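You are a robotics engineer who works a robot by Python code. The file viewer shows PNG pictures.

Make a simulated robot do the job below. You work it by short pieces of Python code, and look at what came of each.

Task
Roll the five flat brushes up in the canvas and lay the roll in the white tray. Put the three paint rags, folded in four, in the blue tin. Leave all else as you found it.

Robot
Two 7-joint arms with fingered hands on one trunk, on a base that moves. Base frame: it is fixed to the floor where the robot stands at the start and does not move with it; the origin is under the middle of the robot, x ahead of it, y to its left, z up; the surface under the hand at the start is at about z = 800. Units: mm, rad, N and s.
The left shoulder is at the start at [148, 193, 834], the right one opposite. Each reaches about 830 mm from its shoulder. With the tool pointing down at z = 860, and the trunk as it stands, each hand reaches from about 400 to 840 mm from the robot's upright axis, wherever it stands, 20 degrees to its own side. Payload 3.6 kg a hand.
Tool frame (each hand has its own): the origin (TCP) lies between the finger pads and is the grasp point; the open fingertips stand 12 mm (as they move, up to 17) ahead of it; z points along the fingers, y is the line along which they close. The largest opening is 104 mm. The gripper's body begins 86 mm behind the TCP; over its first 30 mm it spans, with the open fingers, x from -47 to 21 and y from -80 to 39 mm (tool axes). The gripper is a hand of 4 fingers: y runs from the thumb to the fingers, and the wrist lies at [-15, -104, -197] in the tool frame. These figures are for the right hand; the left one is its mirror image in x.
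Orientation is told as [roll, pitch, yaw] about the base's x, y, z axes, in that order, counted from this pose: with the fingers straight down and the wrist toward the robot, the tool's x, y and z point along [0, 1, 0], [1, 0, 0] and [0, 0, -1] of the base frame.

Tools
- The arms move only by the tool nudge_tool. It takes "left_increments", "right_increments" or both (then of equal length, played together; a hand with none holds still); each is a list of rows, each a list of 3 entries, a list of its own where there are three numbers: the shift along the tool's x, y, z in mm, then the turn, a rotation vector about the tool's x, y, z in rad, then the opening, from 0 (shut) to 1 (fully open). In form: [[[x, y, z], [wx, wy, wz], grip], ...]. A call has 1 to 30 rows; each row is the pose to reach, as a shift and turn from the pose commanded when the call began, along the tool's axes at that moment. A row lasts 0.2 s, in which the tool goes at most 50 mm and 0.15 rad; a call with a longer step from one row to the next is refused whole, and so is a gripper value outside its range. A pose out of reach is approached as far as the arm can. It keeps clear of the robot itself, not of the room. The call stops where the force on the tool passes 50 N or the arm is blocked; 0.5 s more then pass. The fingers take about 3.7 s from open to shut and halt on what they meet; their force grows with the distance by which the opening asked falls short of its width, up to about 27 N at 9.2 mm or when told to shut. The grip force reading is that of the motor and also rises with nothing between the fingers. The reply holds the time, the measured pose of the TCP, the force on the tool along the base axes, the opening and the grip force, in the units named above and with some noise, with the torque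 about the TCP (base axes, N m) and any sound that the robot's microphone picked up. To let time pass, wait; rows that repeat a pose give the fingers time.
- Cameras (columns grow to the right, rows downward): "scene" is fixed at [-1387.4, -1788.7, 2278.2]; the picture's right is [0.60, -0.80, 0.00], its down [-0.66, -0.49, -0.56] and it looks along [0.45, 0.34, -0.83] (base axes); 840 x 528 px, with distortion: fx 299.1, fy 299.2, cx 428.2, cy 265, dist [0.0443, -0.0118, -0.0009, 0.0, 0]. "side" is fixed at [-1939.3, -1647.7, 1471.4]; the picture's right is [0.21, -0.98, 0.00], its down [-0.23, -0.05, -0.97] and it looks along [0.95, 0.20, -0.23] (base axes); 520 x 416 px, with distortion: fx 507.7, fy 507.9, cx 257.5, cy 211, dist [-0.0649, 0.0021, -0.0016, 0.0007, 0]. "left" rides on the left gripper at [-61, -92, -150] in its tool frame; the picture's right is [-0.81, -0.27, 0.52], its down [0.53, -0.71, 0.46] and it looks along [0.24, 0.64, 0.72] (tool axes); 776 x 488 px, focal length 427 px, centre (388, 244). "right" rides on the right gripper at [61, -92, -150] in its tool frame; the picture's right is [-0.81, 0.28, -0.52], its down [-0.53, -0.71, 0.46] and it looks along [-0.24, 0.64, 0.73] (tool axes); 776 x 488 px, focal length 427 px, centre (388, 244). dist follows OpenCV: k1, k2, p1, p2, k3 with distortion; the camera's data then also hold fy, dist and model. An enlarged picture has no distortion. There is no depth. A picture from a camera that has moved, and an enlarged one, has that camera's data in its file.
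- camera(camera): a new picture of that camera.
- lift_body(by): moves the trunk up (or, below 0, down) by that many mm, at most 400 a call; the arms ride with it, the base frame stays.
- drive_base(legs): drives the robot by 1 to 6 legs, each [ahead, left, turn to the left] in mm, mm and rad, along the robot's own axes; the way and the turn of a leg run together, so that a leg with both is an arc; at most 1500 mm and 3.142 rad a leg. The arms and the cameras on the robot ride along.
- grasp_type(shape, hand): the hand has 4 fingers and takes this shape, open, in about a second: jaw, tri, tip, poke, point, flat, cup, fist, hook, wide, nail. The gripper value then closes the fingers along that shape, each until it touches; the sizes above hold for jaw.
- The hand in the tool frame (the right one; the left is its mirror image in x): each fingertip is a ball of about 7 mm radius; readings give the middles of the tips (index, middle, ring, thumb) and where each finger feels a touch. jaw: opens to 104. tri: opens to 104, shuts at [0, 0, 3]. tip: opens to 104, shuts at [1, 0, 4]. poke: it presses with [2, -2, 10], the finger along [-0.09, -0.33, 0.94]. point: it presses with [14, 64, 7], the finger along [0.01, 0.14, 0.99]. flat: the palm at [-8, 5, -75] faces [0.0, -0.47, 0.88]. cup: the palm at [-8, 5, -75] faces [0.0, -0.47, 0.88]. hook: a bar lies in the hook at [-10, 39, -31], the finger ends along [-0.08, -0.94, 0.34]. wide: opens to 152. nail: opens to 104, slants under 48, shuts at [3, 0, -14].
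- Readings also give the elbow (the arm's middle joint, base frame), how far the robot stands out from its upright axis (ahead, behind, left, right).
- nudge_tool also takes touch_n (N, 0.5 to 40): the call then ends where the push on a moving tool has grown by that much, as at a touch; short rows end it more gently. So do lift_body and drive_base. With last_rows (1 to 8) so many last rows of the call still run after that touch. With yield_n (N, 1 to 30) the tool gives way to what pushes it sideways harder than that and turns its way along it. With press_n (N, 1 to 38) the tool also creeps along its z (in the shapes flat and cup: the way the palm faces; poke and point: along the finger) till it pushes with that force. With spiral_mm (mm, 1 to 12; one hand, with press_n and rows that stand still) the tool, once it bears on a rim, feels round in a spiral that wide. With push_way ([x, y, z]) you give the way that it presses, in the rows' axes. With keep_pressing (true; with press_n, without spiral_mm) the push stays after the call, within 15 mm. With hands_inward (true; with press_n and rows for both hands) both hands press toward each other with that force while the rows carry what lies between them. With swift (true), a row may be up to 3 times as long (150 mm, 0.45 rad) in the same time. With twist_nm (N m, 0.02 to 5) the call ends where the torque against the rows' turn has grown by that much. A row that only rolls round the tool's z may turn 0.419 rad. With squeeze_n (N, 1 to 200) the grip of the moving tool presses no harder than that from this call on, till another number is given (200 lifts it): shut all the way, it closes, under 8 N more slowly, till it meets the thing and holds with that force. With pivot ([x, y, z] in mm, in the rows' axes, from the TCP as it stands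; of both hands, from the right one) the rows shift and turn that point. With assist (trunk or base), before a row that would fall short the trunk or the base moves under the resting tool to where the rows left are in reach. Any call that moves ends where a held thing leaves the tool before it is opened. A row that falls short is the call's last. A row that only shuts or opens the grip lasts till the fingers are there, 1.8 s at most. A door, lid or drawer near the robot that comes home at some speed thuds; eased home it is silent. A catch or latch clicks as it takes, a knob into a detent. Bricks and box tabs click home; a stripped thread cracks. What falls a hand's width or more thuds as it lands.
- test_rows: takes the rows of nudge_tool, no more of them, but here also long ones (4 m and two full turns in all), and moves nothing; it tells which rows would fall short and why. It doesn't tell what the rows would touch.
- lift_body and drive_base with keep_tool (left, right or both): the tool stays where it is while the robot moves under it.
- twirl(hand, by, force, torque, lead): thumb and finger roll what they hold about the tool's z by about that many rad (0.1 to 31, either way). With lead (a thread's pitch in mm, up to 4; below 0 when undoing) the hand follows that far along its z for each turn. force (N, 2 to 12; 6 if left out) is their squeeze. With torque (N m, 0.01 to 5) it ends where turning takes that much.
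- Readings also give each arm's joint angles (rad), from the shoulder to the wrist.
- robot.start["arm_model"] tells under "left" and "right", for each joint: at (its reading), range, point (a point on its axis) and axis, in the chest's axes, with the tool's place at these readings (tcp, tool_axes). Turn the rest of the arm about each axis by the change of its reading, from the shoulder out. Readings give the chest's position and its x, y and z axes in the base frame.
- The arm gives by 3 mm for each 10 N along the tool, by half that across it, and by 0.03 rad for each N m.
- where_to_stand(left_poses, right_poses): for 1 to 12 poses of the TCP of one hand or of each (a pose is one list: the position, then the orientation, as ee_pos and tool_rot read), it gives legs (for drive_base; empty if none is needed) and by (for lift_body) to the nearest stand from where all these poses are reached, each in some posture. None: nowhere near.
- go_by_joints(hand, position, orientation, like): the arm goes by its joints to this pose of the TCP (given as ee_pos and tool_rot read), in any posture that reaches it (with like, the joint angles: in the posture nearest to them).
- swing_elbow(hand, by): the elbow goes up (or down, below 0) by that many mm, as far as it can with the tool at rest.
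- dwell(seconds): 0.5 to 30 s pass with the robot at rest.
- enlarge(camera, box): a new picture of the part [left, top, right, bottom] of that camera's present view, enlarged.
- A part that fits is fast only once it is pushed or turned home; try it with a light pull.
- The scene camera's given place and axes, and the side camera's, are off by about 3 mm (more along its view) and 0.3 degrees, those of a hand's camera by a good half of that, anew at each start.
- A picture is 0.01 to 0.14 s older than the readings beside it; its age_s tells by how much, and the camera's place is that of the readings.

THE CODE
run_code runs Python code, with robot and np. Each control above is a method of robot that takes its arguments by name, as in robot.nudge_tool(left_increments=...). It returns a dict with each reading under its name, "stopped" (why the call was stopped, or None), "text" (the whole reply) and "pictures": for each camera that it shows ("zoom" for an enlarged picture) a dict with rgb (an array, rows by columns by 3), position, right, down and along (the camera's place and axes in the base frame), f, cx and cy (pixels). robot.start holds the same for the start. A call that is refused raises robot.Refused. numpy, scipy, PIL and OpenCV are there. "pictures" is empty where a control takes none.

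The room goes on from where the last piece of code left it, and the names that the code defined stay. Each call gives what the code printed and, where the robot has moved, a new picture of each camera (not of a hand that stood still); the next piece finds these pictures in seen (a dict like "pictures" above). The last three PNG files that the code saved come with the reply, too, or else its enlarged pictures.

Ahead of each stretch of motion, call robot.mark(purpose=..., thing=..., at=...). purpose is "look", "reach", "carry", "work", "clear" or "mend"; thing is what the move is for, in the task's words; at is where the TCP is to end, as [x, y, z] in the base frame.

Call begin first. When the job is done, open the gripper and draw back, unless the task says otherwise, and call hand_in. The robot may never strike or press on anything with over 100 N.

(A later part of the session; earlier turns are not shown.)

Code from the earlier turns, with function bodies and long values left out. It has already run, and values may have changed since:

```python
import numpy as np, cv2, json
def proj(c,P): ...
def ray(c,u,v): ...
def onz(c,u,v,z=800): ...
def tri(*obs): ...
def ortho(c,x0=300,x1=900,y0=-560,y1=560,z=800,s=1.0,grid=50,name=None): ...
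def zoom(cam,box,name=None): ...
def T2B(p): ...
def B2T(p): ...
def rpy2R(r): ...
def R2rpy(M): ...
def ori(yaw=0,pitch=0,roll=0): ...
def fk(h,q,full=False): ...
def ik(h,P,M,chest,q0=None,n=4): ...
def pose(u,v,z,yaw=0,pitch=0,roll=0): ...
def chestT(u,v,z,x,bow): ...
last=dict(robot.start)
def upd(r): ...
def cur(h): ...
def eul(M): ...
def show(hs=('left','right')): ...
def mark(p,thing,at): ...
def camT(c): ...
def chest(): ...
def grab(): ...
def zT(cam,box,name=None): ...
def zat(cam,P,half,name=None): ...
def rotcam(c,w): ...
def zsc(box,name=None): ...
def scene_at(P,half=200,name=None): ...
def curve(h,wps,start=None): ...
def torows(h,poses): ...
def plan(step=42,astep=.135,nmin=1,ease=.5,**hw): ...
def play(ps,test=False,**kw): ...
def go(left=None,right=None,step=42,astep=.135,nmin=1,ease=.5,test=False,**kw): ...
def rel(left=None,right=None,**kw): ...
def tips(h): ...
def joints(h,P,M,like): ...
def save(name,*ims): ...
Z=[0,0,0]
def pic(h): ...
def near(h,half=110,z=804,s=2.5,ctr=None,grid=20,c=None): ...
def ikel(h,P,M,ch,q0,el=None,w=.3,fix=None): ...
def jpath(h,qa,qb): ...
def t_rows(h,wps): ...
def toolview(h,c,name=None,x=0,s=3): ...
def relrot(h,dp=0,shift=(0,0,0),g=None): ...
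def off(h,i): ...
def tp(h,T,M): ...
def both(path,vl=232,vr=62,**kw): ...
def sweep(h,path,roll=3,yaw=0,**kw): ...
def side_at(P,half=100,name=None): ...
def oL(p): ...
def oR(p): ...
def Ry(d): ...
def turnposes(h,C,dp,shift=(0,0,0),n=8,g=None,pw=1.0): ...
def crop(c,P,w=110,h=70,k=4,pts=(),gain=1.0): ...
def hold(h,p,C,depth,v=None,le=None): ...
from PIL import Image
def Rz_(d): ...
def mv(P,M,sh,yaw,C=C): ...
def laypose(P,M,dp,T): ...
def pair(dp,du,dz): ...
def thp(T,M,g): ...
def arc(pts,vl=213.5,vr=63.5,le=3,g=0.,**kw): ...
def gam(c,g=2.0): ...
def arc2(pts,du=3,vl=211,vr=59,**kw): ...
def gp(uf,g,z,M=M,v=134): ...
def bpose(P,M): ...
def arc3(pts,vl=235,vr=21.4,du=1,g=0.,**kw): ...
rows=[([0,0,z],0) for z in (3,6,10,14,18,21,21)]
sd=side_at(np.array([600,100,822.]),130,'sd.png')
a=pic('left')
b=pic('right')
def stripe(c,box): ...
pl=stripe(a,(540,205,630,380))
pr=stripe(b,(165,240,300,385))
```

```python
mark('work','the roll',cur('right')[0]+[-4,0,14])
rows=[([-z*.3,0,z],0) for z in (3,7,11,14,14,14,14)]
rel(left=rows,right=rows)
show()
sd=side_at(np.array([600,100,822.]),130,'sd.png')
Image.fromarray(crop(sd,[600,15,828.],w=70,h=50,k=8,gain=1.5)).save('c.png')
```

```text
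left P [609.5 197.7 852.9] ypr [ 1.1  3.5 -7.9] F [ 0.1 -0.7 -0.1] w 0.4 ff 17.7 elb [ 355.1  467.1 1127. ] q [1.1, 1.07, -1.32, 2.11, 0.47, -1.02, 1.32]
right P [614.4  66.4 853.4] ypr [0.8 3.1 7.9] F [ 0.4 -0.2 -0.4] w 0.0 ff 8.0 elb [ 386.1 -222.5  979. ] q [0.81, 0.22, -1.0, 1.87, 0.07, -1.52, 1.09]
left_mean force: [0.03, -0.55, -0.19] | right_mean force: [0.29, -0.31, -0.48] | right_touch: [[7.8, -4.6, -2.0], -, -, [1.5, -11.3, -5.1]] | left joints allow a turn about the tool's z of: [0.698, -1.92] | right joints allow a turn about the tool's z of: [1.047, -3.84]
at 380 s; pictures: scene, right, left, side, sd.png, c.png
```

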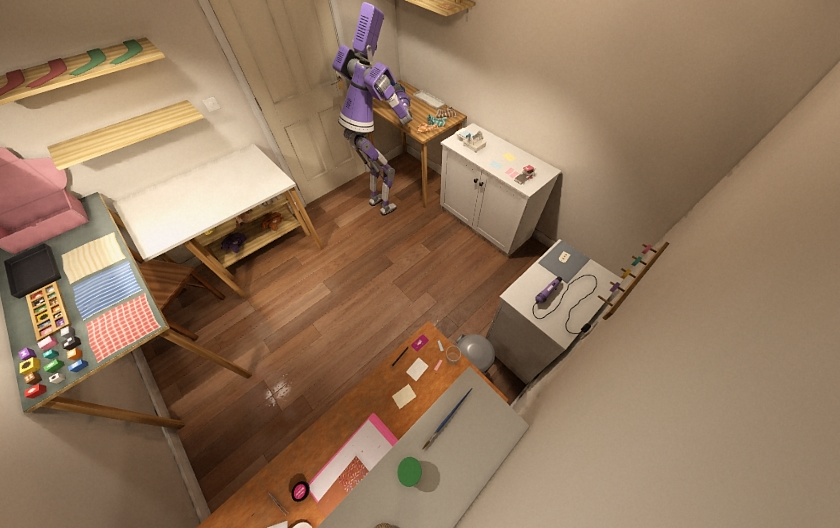

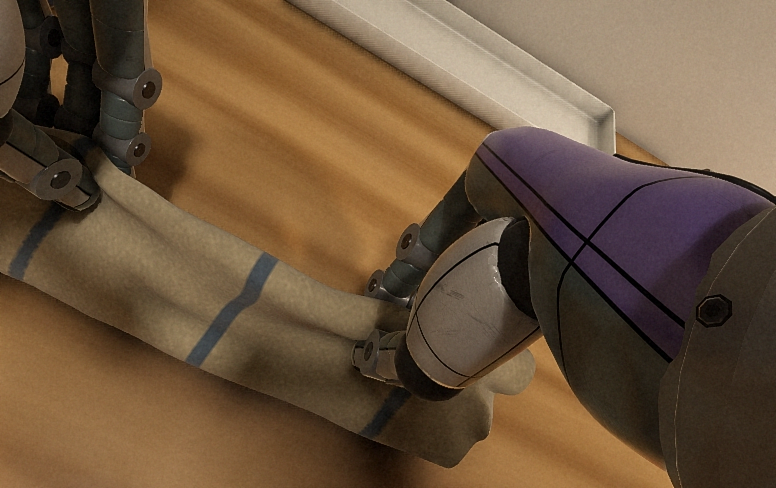

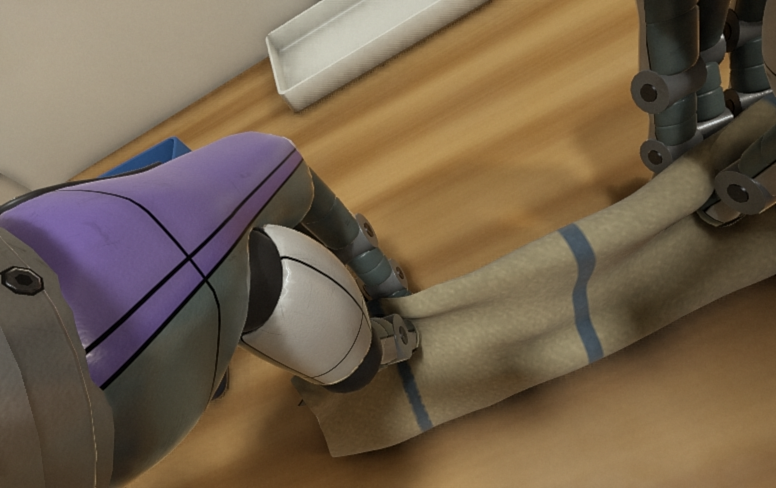

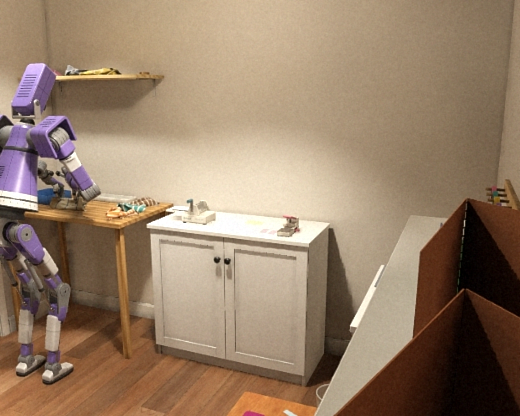

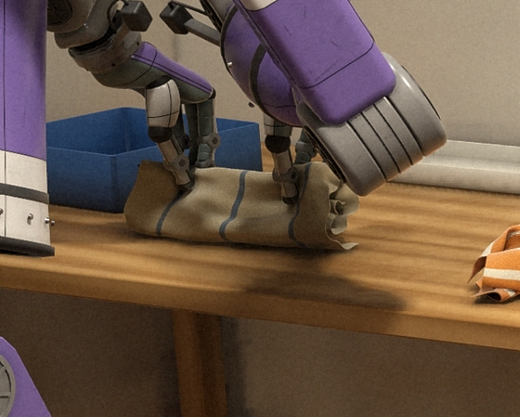

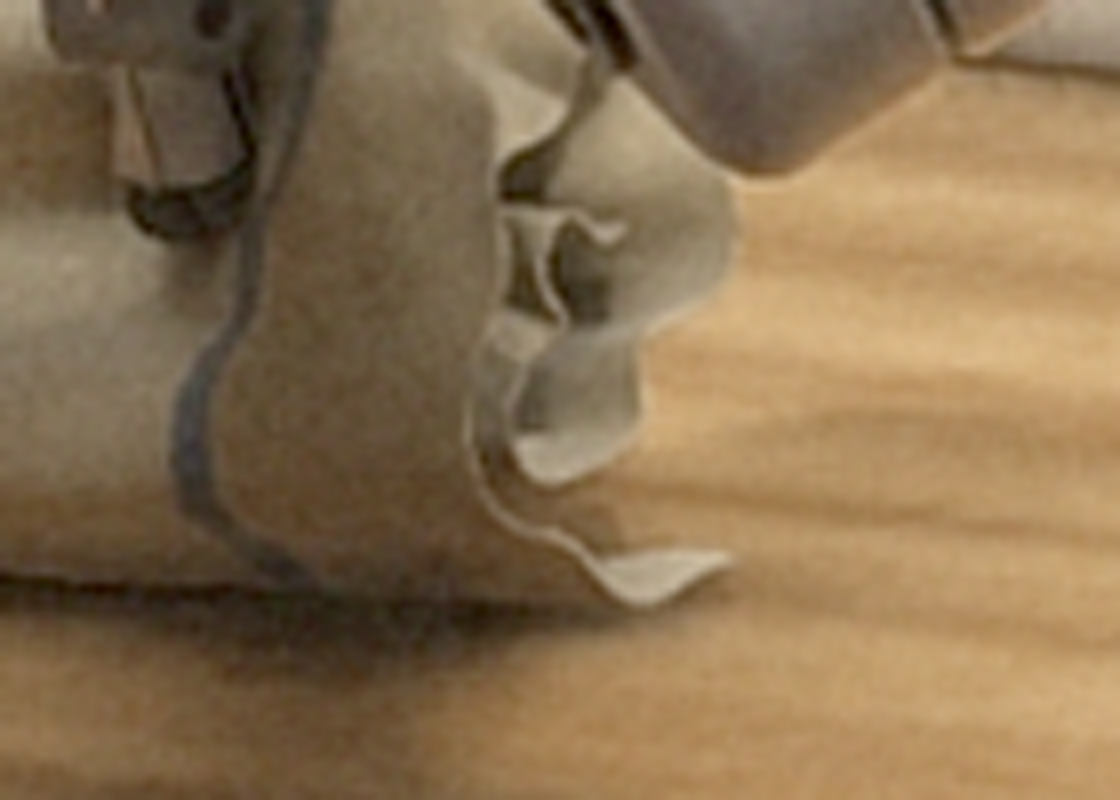

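```python
def arc4(pts,vl=197.5,vr=66.4,du=2.5,le=8,g=0.,**kw):
    return go([(np.array([p[0]-du,vl,p[1]],float),ori(1,p[2],-le),g) for p in pts],[(np.array([p[0]+du,vr,p[1]],float),ori(1,p[2],le),g) for p in pts],**kw)
pts=[(600,872,4),(585,886,8),(590,880,14),(610,856,30),(632,838,46),(648,826,56)]
arc4(pts,test=True)
mark('work','the roll',[650,66,826])
arc4(pts,step=12,astep=.1)
show(); print(tips('left'),tips('right'))
sd=side_at(np.array([620,100,822.]),130,'sd.png')
Image.fromarray(crop(sd,[630,15,822.],w=70,h=50,k=8,gain=1.5)).save('c.png')
```

```text
11 rows: every row is in reach
left fingertips at the last pose, as now bent (base frame): [[671.0, 73.0, 816.0], [671.0, 90.0, 819.0], [672.0, 105.0, 823.0], [667.0, 79.0, 828.0]]
right fingertips at the last pose, as now bent (base frame): [[652.0, -44.0, 825.0], [645.0, -61.0, 826.0], [644.0, -78.0, 824.0], [642.0, -51.0, 837.0]]
left P [645.3 196.9 826.2] ypr [ 1.1 55.6 -7.9] F [ 0.5 -1.   0.3] w 0.3 ff 17.8 elb [ 484.9  329.1 1113. ] q [1.39, 0.49, -1.33, 0.92, 1.45, -1.53, 0.51]
right P [650.   65.7 826.5] ypr [ 1.  55.7  8.2] F [ 0.5 -1.   0.4] w 0.0 ff 8.7 elb [ 501.4  -63.3 1139. ] q [1.47, -0.3, -1.01, 0.11, 1.06, -1.48, 0.46]
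right_touch: [[6.4, -3.1, -2.6], -, -, [1.8, -10.0, -6.3]] | left joints allow a turn about the tool's z of: [0.698, -0.873] | right joints allow a turn about the tool's z of: [0.0, -0.524]
[[646.8 191.6 817.4]
 [643.9 208.8 820. ]
 [642.6 223.8 823.3]
 [641.8 196.5 828.1]] [[648.6  71.5 825.1]
 [644.   55.2 826.3]
 [646.9  37.3 824. ]
 [640.3  65.3 836.3]]
at 385 s; pictures: scene, right, left, side, sd.png, c.png
```

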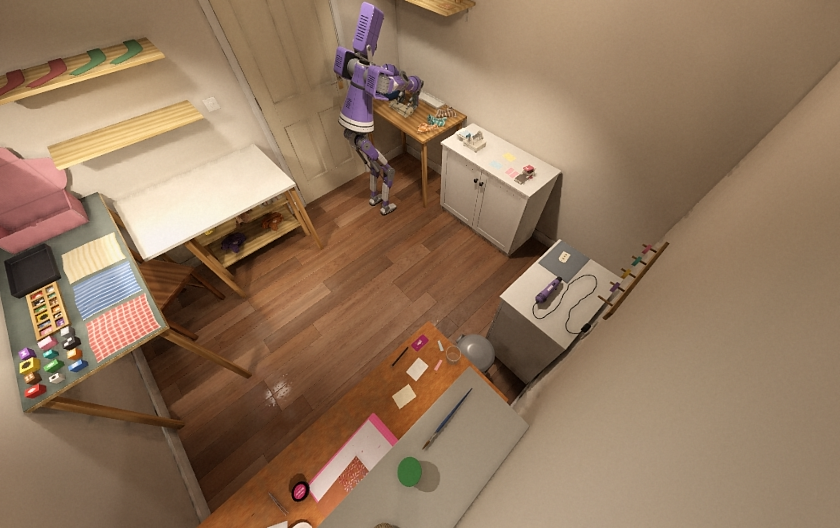

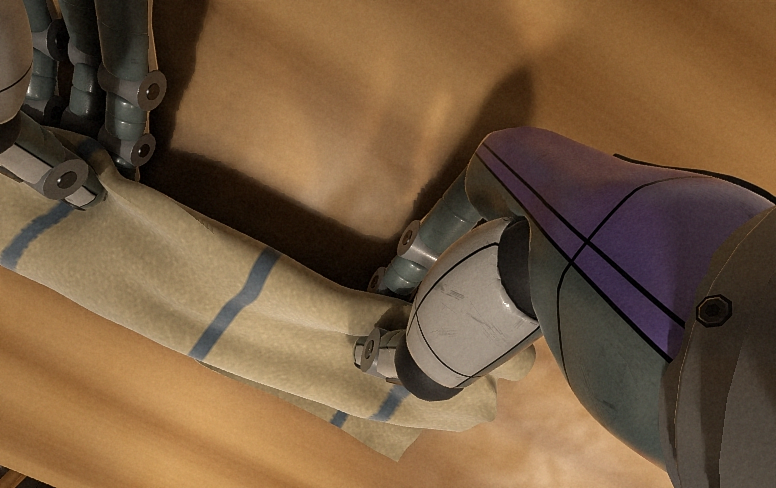

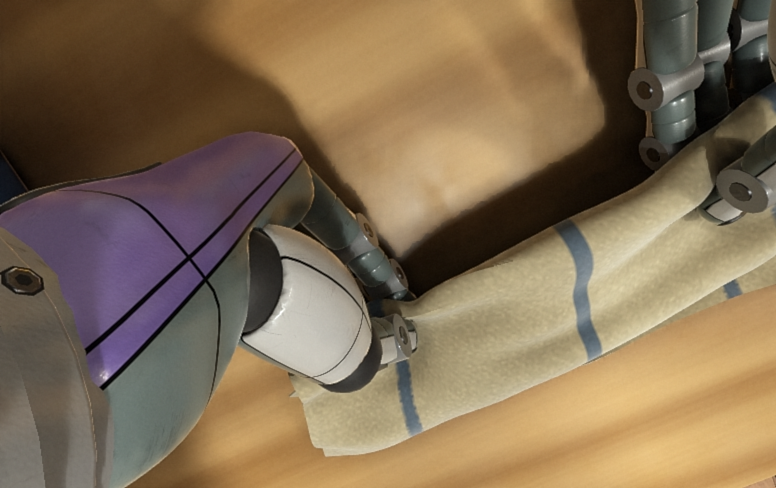

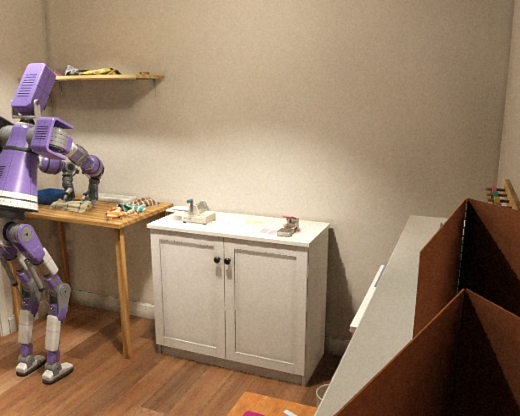

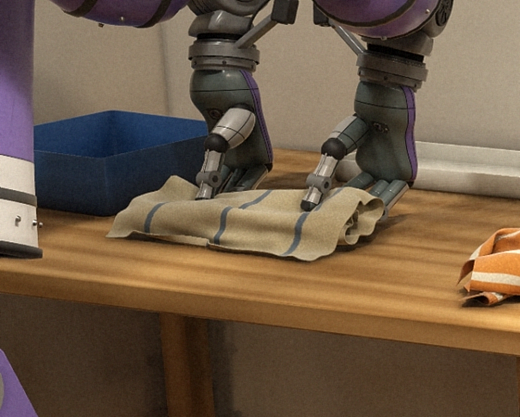

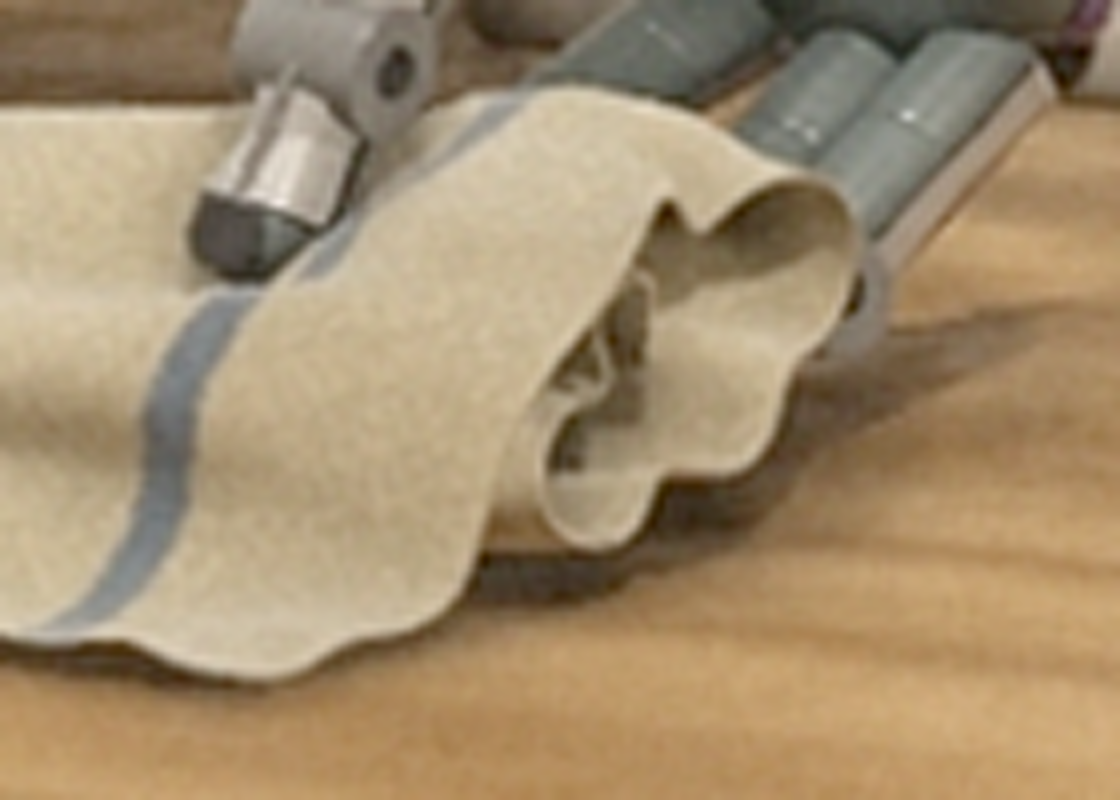

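```python
def two(pts,vl=197.5,vr=66.4,du=2.5,le=8,**kw):
    "pts: u,z,pitch,grip"
    return go([(np.array([p[0]-du,vl,p[1]],float),ori(1,p[2],-le),p[3]) for p in pts],[(np.array([p[0]+du,vr,p[1]],float),ori(1,p[2],le),p[3]) for p in pts],**kw)
mark('clear','the roll',[670,66,860])
two([(650,823,52,.08),(655,823,44,.18),(664,824,32,.28),(672,827,20,.34),(676,840,10,.36),(672,862,4,.36)],step=7,astep=.08)
mark('reach','free end of the canvas',[590,56,862])
go([(np.array([590,212,862.]),ori(1,-6,-3),.36)],[(np.array([592,56,862.]),ori(1,-6,3),.36)],step=24)
show()
a=pic('left'); b=pic('right')
save('o.png',ortho(a,530,720,-30,290,z=812,s=2.3,grid=20),ortho(b,530,720,-30,290,z=812,s=2.3,grid=20))
sd=side_at(np.array([620,100,822.]),130,'sd.png')
Image.fromarray(crop(sd,[630,15,818.],w=70,h=45,k=8,gain=1.5)).save('c.png')
```

```text
left P [590.  212.1 862.3] ypr [ 1.2 -6.  -2.6] F [ 0.4 -0.5  0.2] w 37.5 ff 0.1 elb [ 331.9  477.1 1128. ] q [0.99, 1.13, -1.34, 2.26, 0.13, -1.1, 1.46]
right P [591.8  55.7 862.4] ypr [ 1.1 -6.2  2.8] F [0.8 0.2 0.2] w 37.0 ff 0.1 elb [ 445.6 -259.4 1033. ] q [1.11, 0.36, -1.48, 2.0, 0.05, -1.6, 1.51]
left joints allow a turn about the tool's z of: [0.873, -1.745] | right joints allow a turn about the tool's z of: [1.047, -1.396]
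at 392 s; pictures: scene, right, left, side, o.png, sd.png, c.png
```

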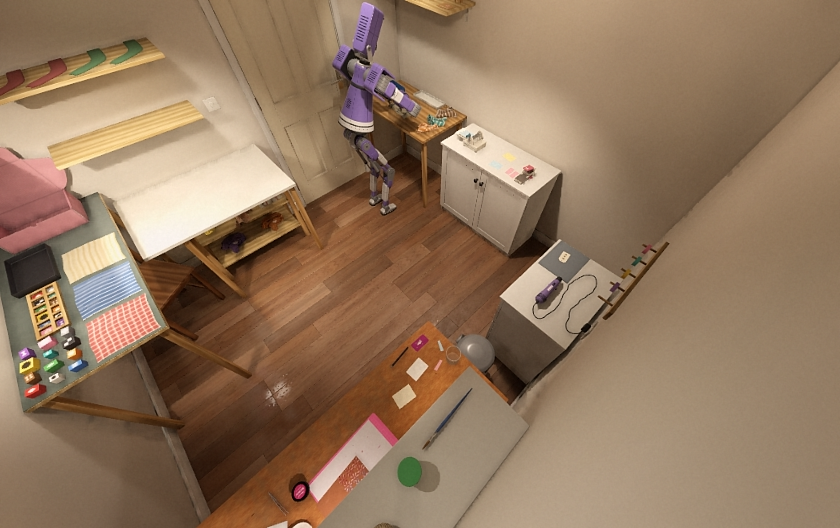

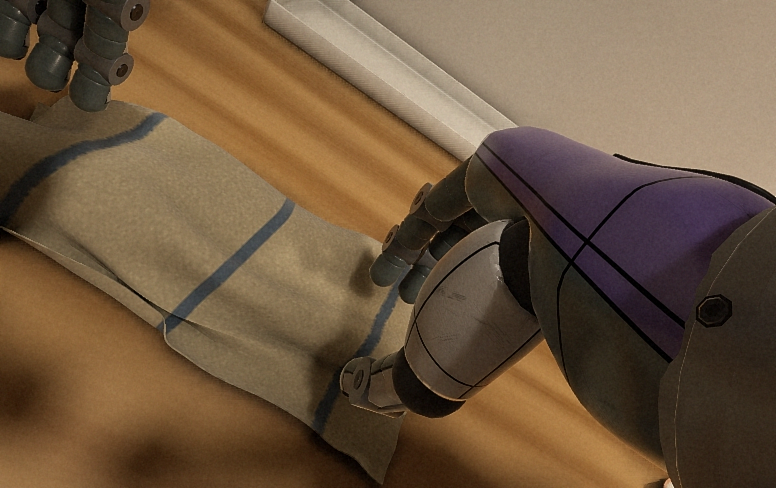

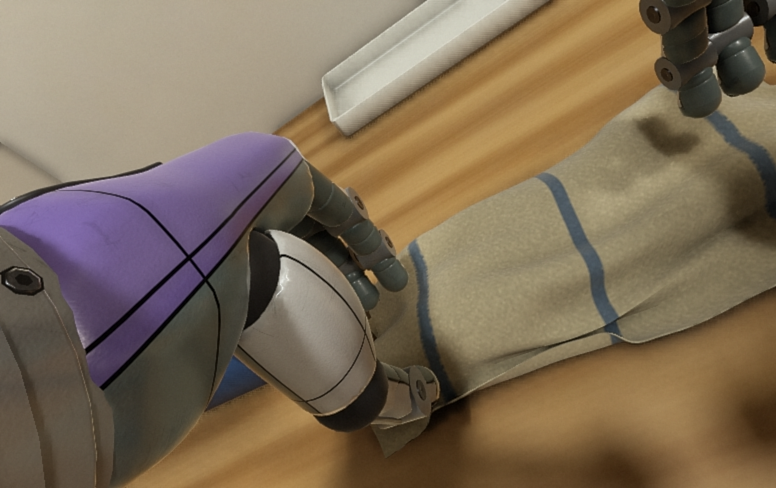

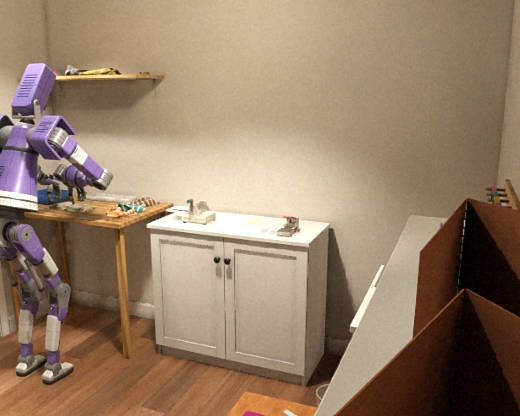

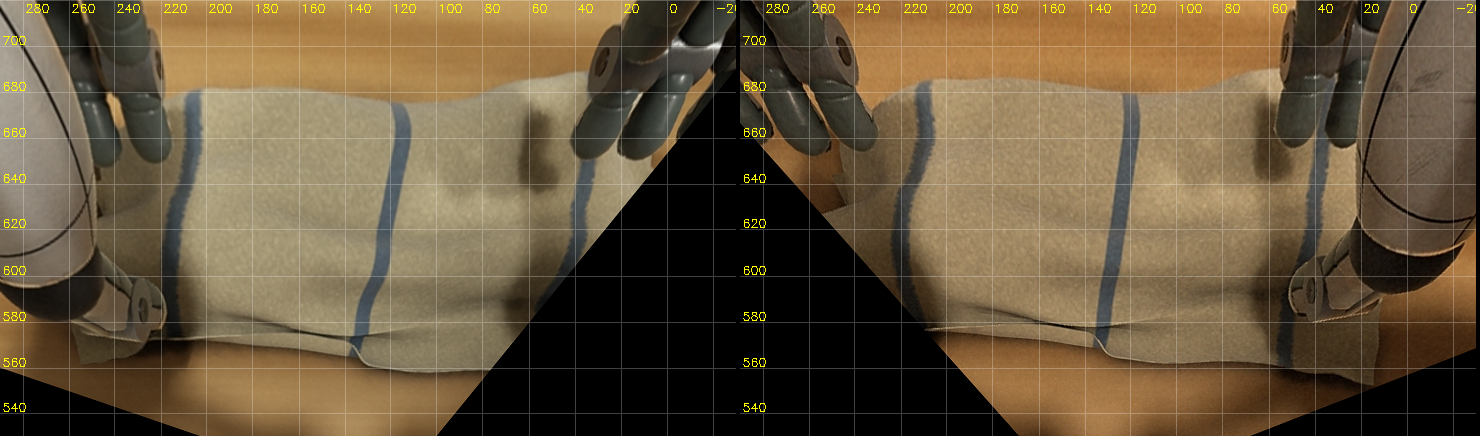

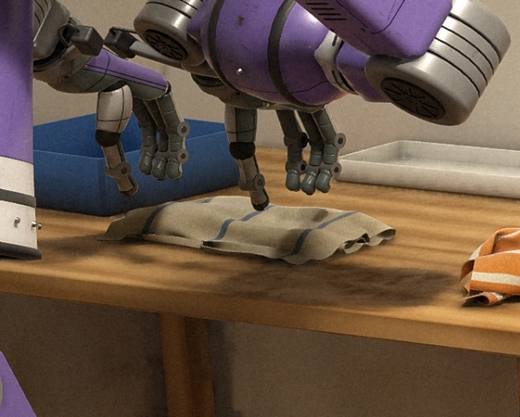

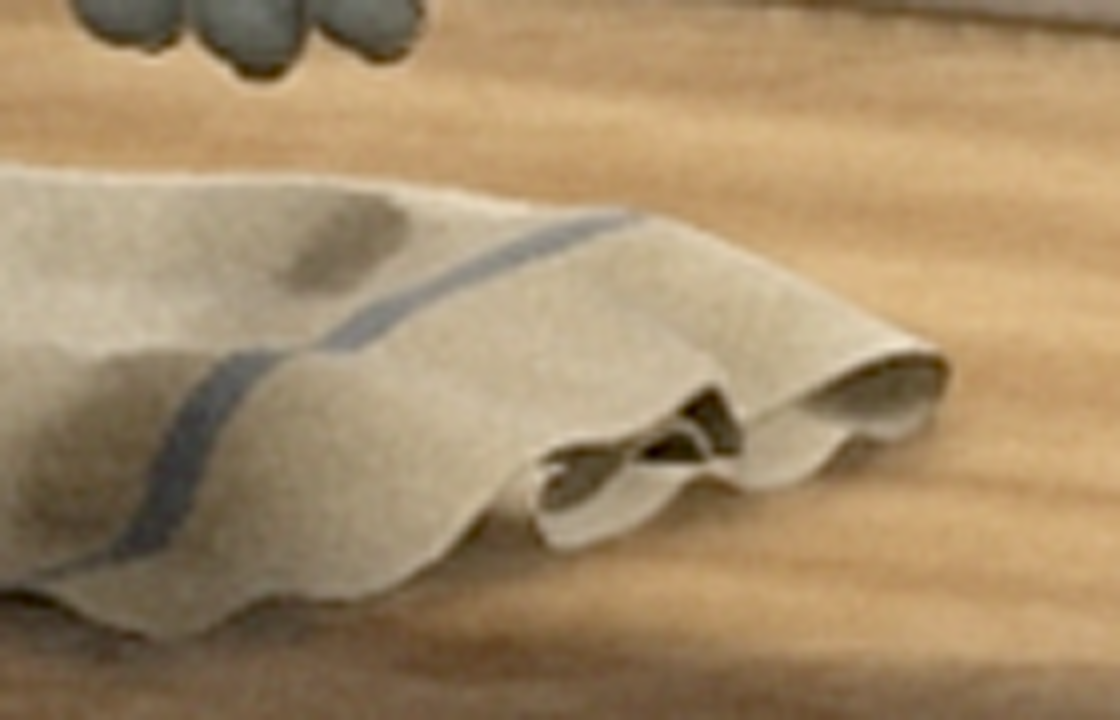

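```python
ML_=ori(1,-2,-3); MR_=ori(1,-2,3)
mark('reach','free end of the canvas',[568,56,813])
go([(np.array([574,208,840.]),ML_,.26),(np.array([572,208,813.3]),ML_,.26)],[(np.array([570,56,840.]),MR_,.28),(np.array([568,56,813.3]),MR_,.28)],step=14,touch_n=6)
print(B2T(last['left_force']),B2T(last['right_force']),tips('left'),tips('right'))
r=rel(left=[(Z,0)]*2,right=[(Z,0)]*2,squeeze_n=18)
mark('work','free end of the canvas',[566,56,838])
rows=[([0,0,3],0),([-1,0,8],0),([-2,0,14],0),([-2,0,20],0),([-2,0,25],0)]
r=rel(left=rows,right=rows)
show()
sd=side_at(np.array([600,100,822.]),130,'sd.png')
```

```text
STOP: stopped in row 5 (left hand): the force on the tool changed by as much as was asked; the commanded pose now lies on the row's line, as far along as the tool got
[-0.2 -0.2  1.8] [ 0.3  0.1 -0.2] [[593.5 201.5 815.4]
 [592.4 218.9 814.9]
 [593.1 234.1 818.6]
 [552.3 206.6 814.9]] [[589.7  63.3 814.4]
 [589.5  45.8 812.9]
 [589.6  28.7 816.7]
 [545.9  55.9 813.4]]
left P [570.6 208.1 843.1] ypr [ 0.8 -2.3 -3. ] F [ 0.3 -0.2 -0.1] w 0.0 ff 2.7 elb [ 331.1  476.  1124. ] q [0.98, 1.13, -1.37, 2.25, 0.15, -1.09, 1.46]
right P [565.5  56.1 842. ] ypr [ 1.  -1.8  2.9] F [ 0.3  0.2 -0.2] w 0.0 ff 3.2 elb [ 434.5 -259.4 1023. ] q [1.06, 0.35, -1.48, 2.0, 0.07, -1.61, 1.51]
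left joints allow a turn about the tool's z of: [0.873, -1.745] | right joints allow a turn about the tool's z of: [0.873, -1.396]
at 402 s; pictures: scene, right, left, side, sd.png
```

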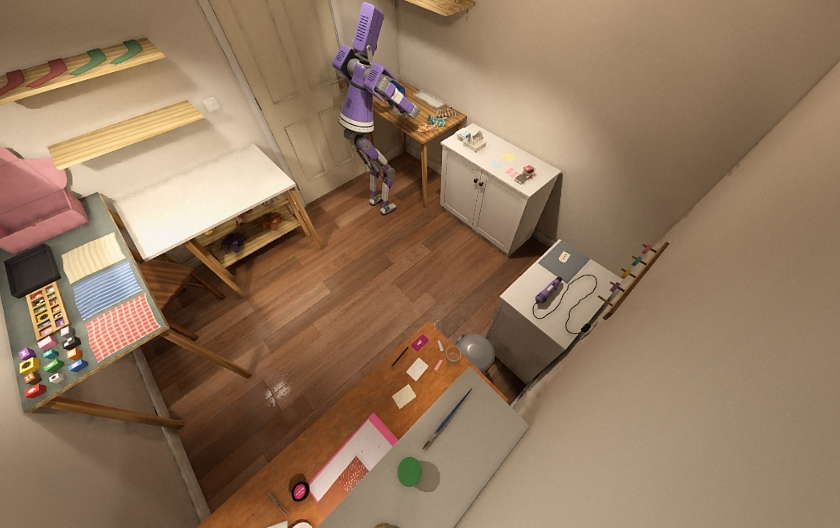

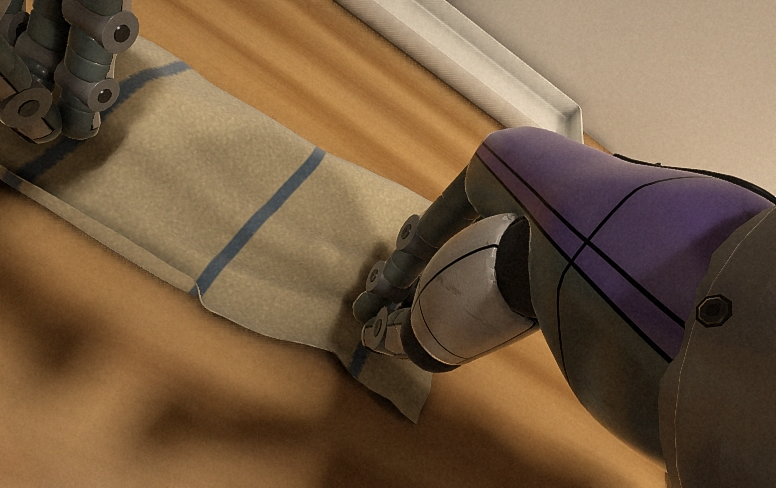

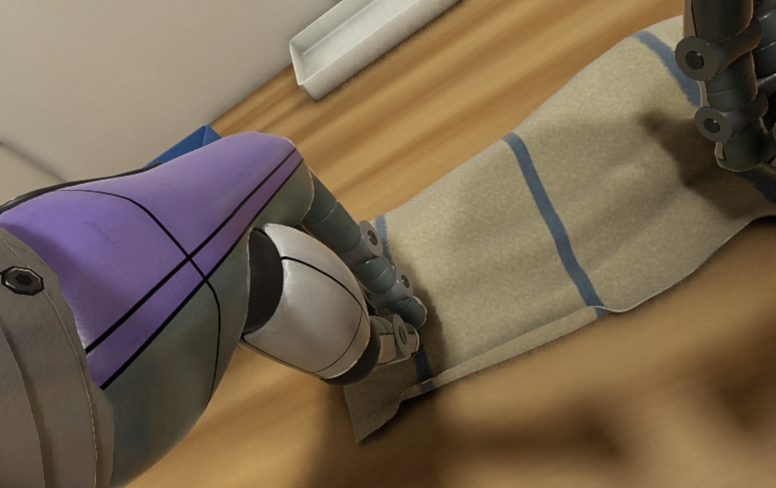

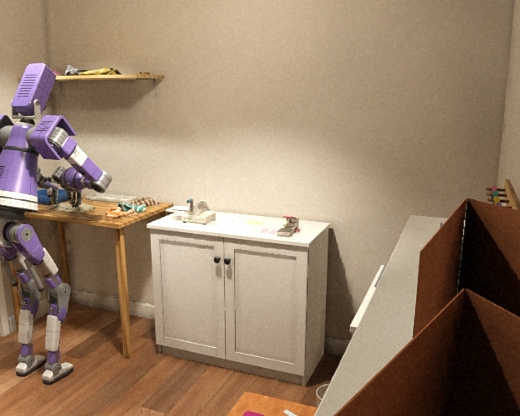

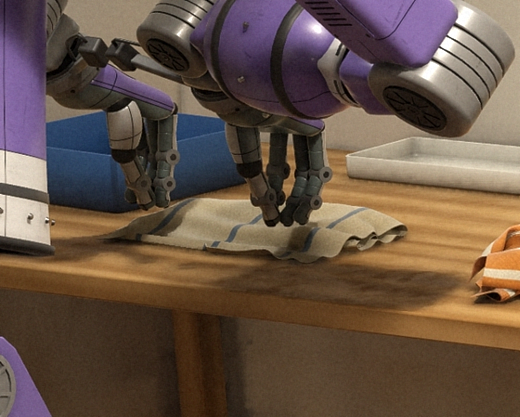

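```python
a=pic('left'); b=pic('right')
save('o.png',ortho(a,520,700,-30,290,z=805,s=2.3,grid=20),ortho(b,520,700,-30,290,z=805,s=2.3,grid=20))
```

```text
at 402 s; pictures: o.png
```

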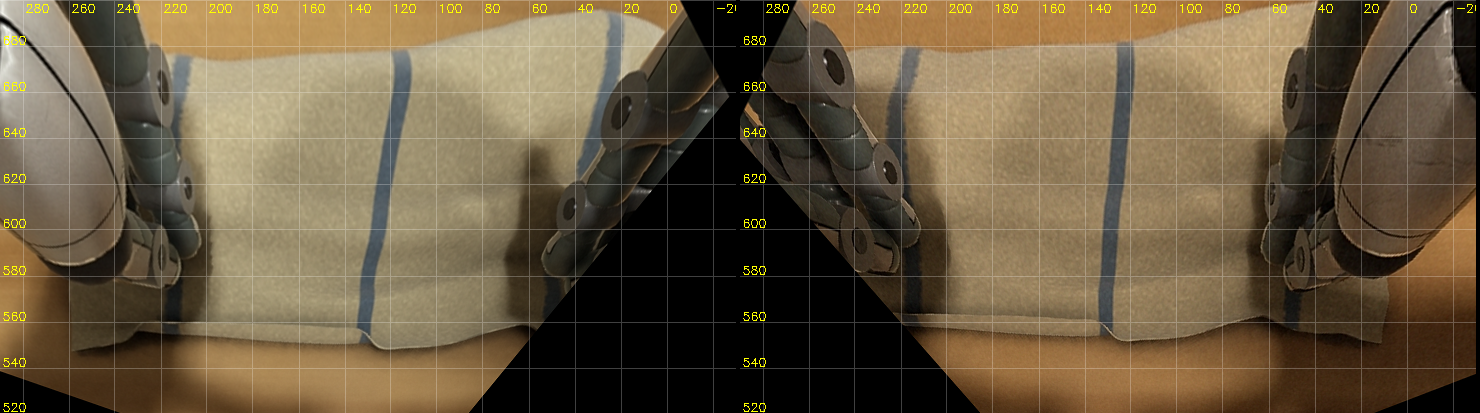

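```python
def thumbpose(h,ut,v,zt,p,g):
    M=ori(1,p,-3 if h=='left' else 3); th=np.array([0,-(8+52*g),3.2]); return (np.array([ut,v,zt],float)-M@th,M,g)
mark('reach','free end of the canvas',[586,56,818])
go([thumbpose('left',564,208,830,-16,.3),thumbpose('left',564,208,810.5,-18,.3)],[thumbpose('right',566,56,830,-16,.3),thumbpose('right',566,56,810.5,-18,.3)],step=10)
print(B2T(last['left_force']),B2T(last['right_force']),tips('left')[3],tips('right')[3])
mark('work','free end of the canvas',[550,56,818])
rows=[([0,0,0],.3)]*2+[([-x,0,0],.3) for x in (4,11,19,27,33,36)]
rel(left=rows,right=rows,press_n=2.5)
show(); print(tips('left')[3],tips('right')[3])
a=pic('left'); b=pic('right')
save('o.png',ortho(a,490,700,-30,290,z=805,s=2.3,grid=20),ortho(b,490,700,-30,290,z=805,s=2.3,grid=20))
```

```text
[ 0.1 -0.2  0. ] [ 1.4 -0.3  0.4] [563.1 207.  811.5] [566.   55.6 810.5]
left P [552.5 207.4 817.5] ypr [  1.1 -18.   -3.3] F [2.8 0.2 8.6] w 30.5 ff 0.1 elb [ 294.2  472.3 1096. ] q [0.7, 1.1, -1.38, 2.21, -0.48, -1.08, 1.75]
right P [554.5  57.2 817.9] ypr [  0.9 -18.3   3.3] F [ 3.7 -0.2  8.7] w 31.1 ff 0.0 elb [ 402.9 -259.1  999. ] q [0.94, 0.35, -1.65, 1.96, -0.39, -1.57, 1.65]
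left_touch: [-, -, -, [-3.7, -22.0, 11.7]] | right_touch: [-, -, -, [4.1, -23.4, 11.9]] | left joints allow a turn about the tool's z of: [1.571, -1.571] | right joints allow a turn about the tool's z of: [1.396, -2.094]
[534.8 205.5 809.5] [536.7  57.1 809.2]
at 406 s; pictures: scene, right, left, side, o.png
```

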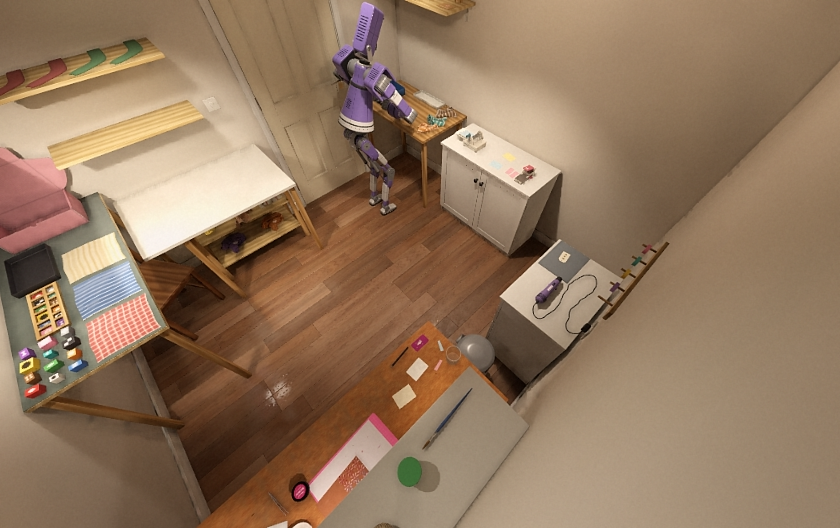

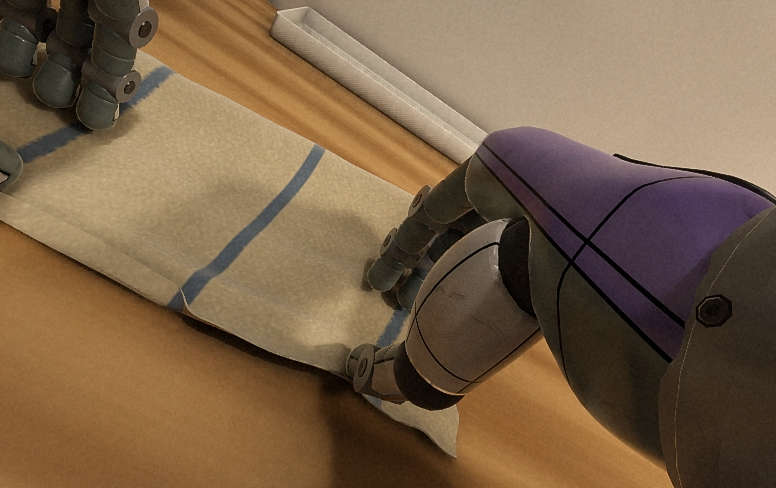

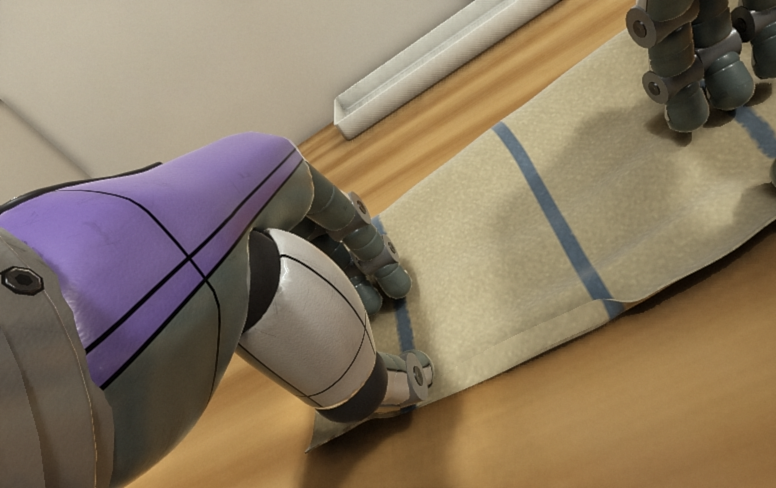

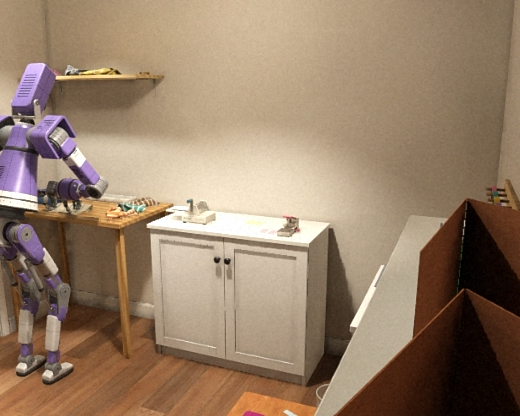

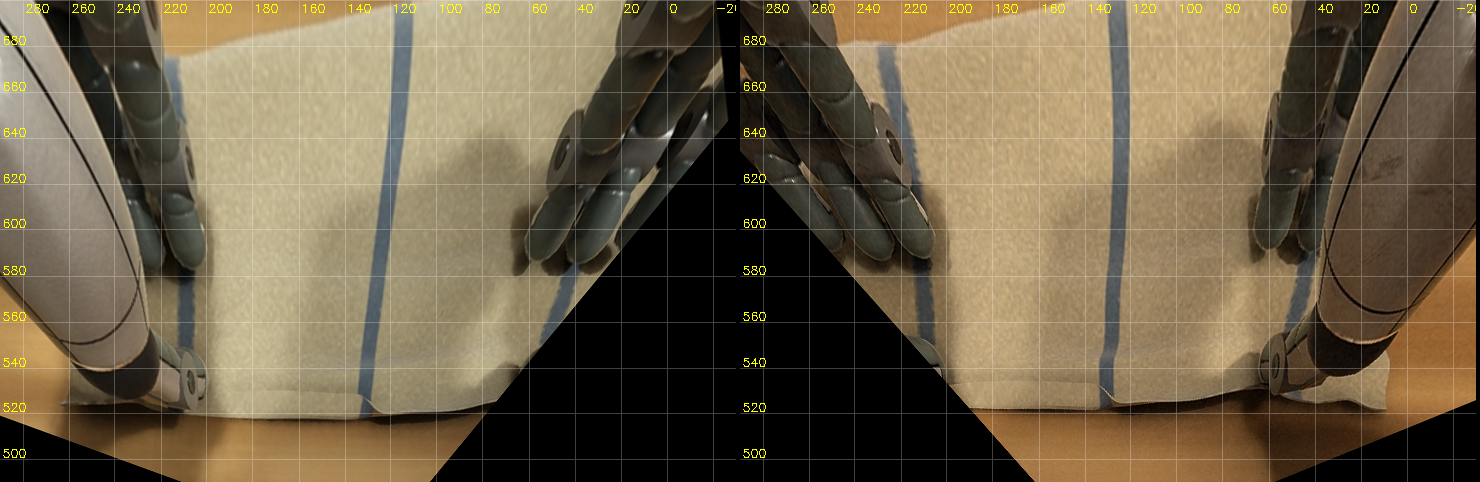

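```python
mark('work','free end of the canvas',[550,56,813])
go([thumbpose('left',530,207,809.3,-10,.3),thumbpose('left',526,207,809.3,-1,.3)],[thumbpose('right',532,57,809,-10,.3),thumbpose('right',528,57,809,-1,.3)],step=6,astep=.07,touch_n=9)
show(); print(tips('left'),tips('right'))
```

```text
left P [548.8 208.1 811.7] ypr [ 1.  -1.  -2.9] F [ 1.3 -0.9  4. ] w 26.7 ff 2.1 elb [ 319.5  472.8 1109. ] q [0.87, 1.11, -1.35, 2.21, 0.07, -1.07, 1.49]
right P [551.2  57.  811.2] ypr [ 0.9 -0.9  2.9] F [ 1.3 -0.3  6.5] w 26.3 ff 2.0 elb [ 418.8 -257.2 1009. ] q [0.99, 0.35, -1.5, 1.96, 0.02, -1.56, 1.52]
left joints allow a turn about the tool's z of: [0.873, -1.745] | right joints allow a turn about the tool's z of: [1.047, -1.571]
[[564.5 202.7 808.8]
 [567.3 219.1 808.6]
 [564.  235.6 810.4]
 [531.7 205.9 808.9]] [[570.4  63.2 808.2]
 [570.6  46.7 808.2]
 [566.9  29.6 808.8]
 [534.9  58.  808.5]]
at 408 s; pictures: scene, right, left, side
```

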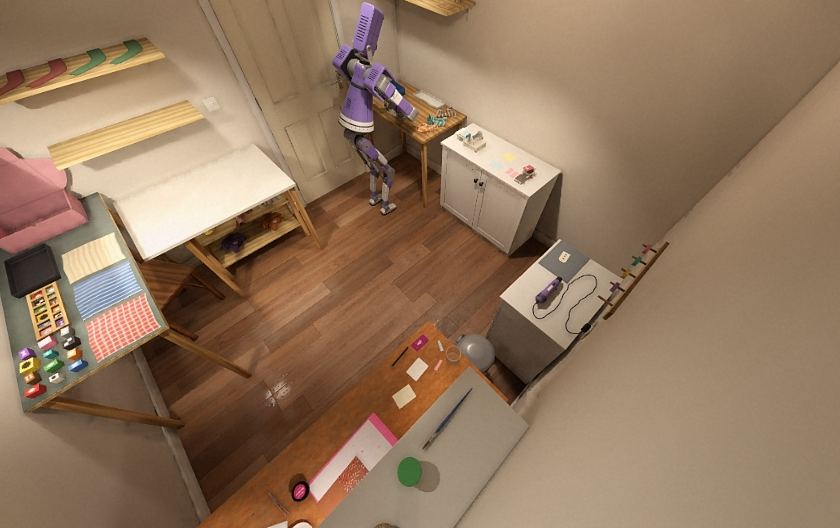

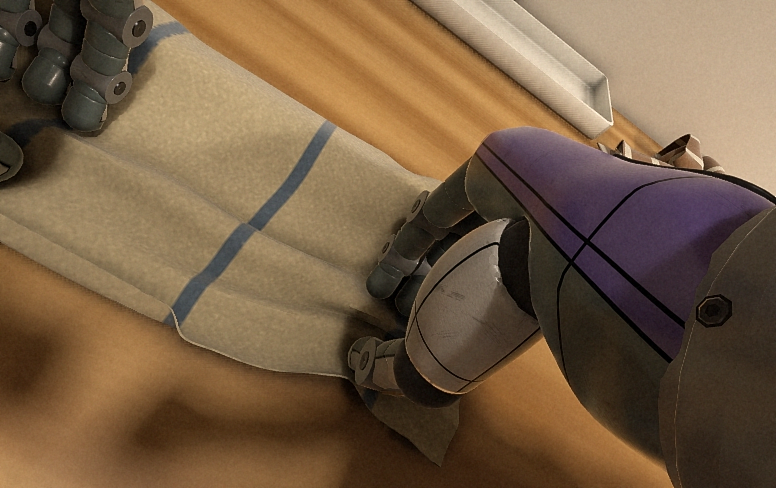

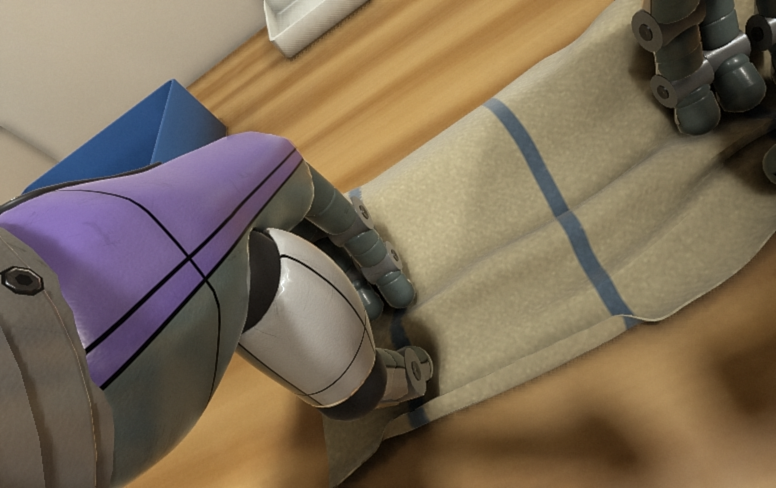

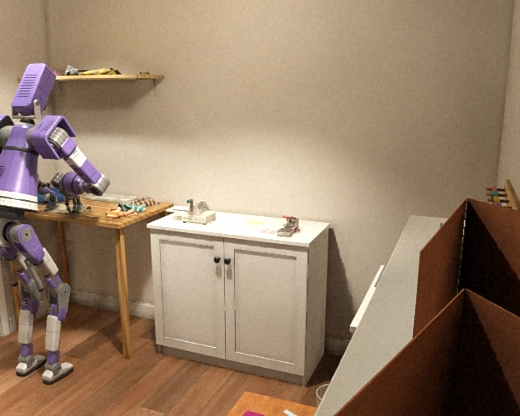

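```python
r=rel(left=[(Z,0)]*2,right=[(Z,0)]*2,squeeze_n=18,press_n=4)
mark('work','free end of the canvas',[553,56,838])
rows=[([0,0,3],0),([1,0,8],0),([2,0,14],0),([3,0,21],0),([4,0,27],0)]
r=rel(left=rows,right=rows)
show()
```

```text
left P [552.  207.9 837. ] ypr [ 1.  -0.8 -2.9] F [ 0.4 -0.2  0.1] w 0.0 ff 18.1 elb [ 320.8  477.1 1119. ] q [0.9, 1.13, -1.32, 2.28, 0.14, -1.12, 1.45]
right P [555.5  57.4 835.9] ypr [ 0.9 -0.8  2.8] F [ 0.  -0.2  0.2] w 5.7 ff 18.1 elb [ 424.9 -257.1 1014. ] q [1.02, 0.35, -1.46, 2.01, 0.05, -1.62, 1.49]
left joints allow a turn about the tool's z of: [0.873, -1.047] | right joints allow a turn about the tool's z of: [0.873, -1.396]
at 412 s; pictures: scene, right, left, side
```

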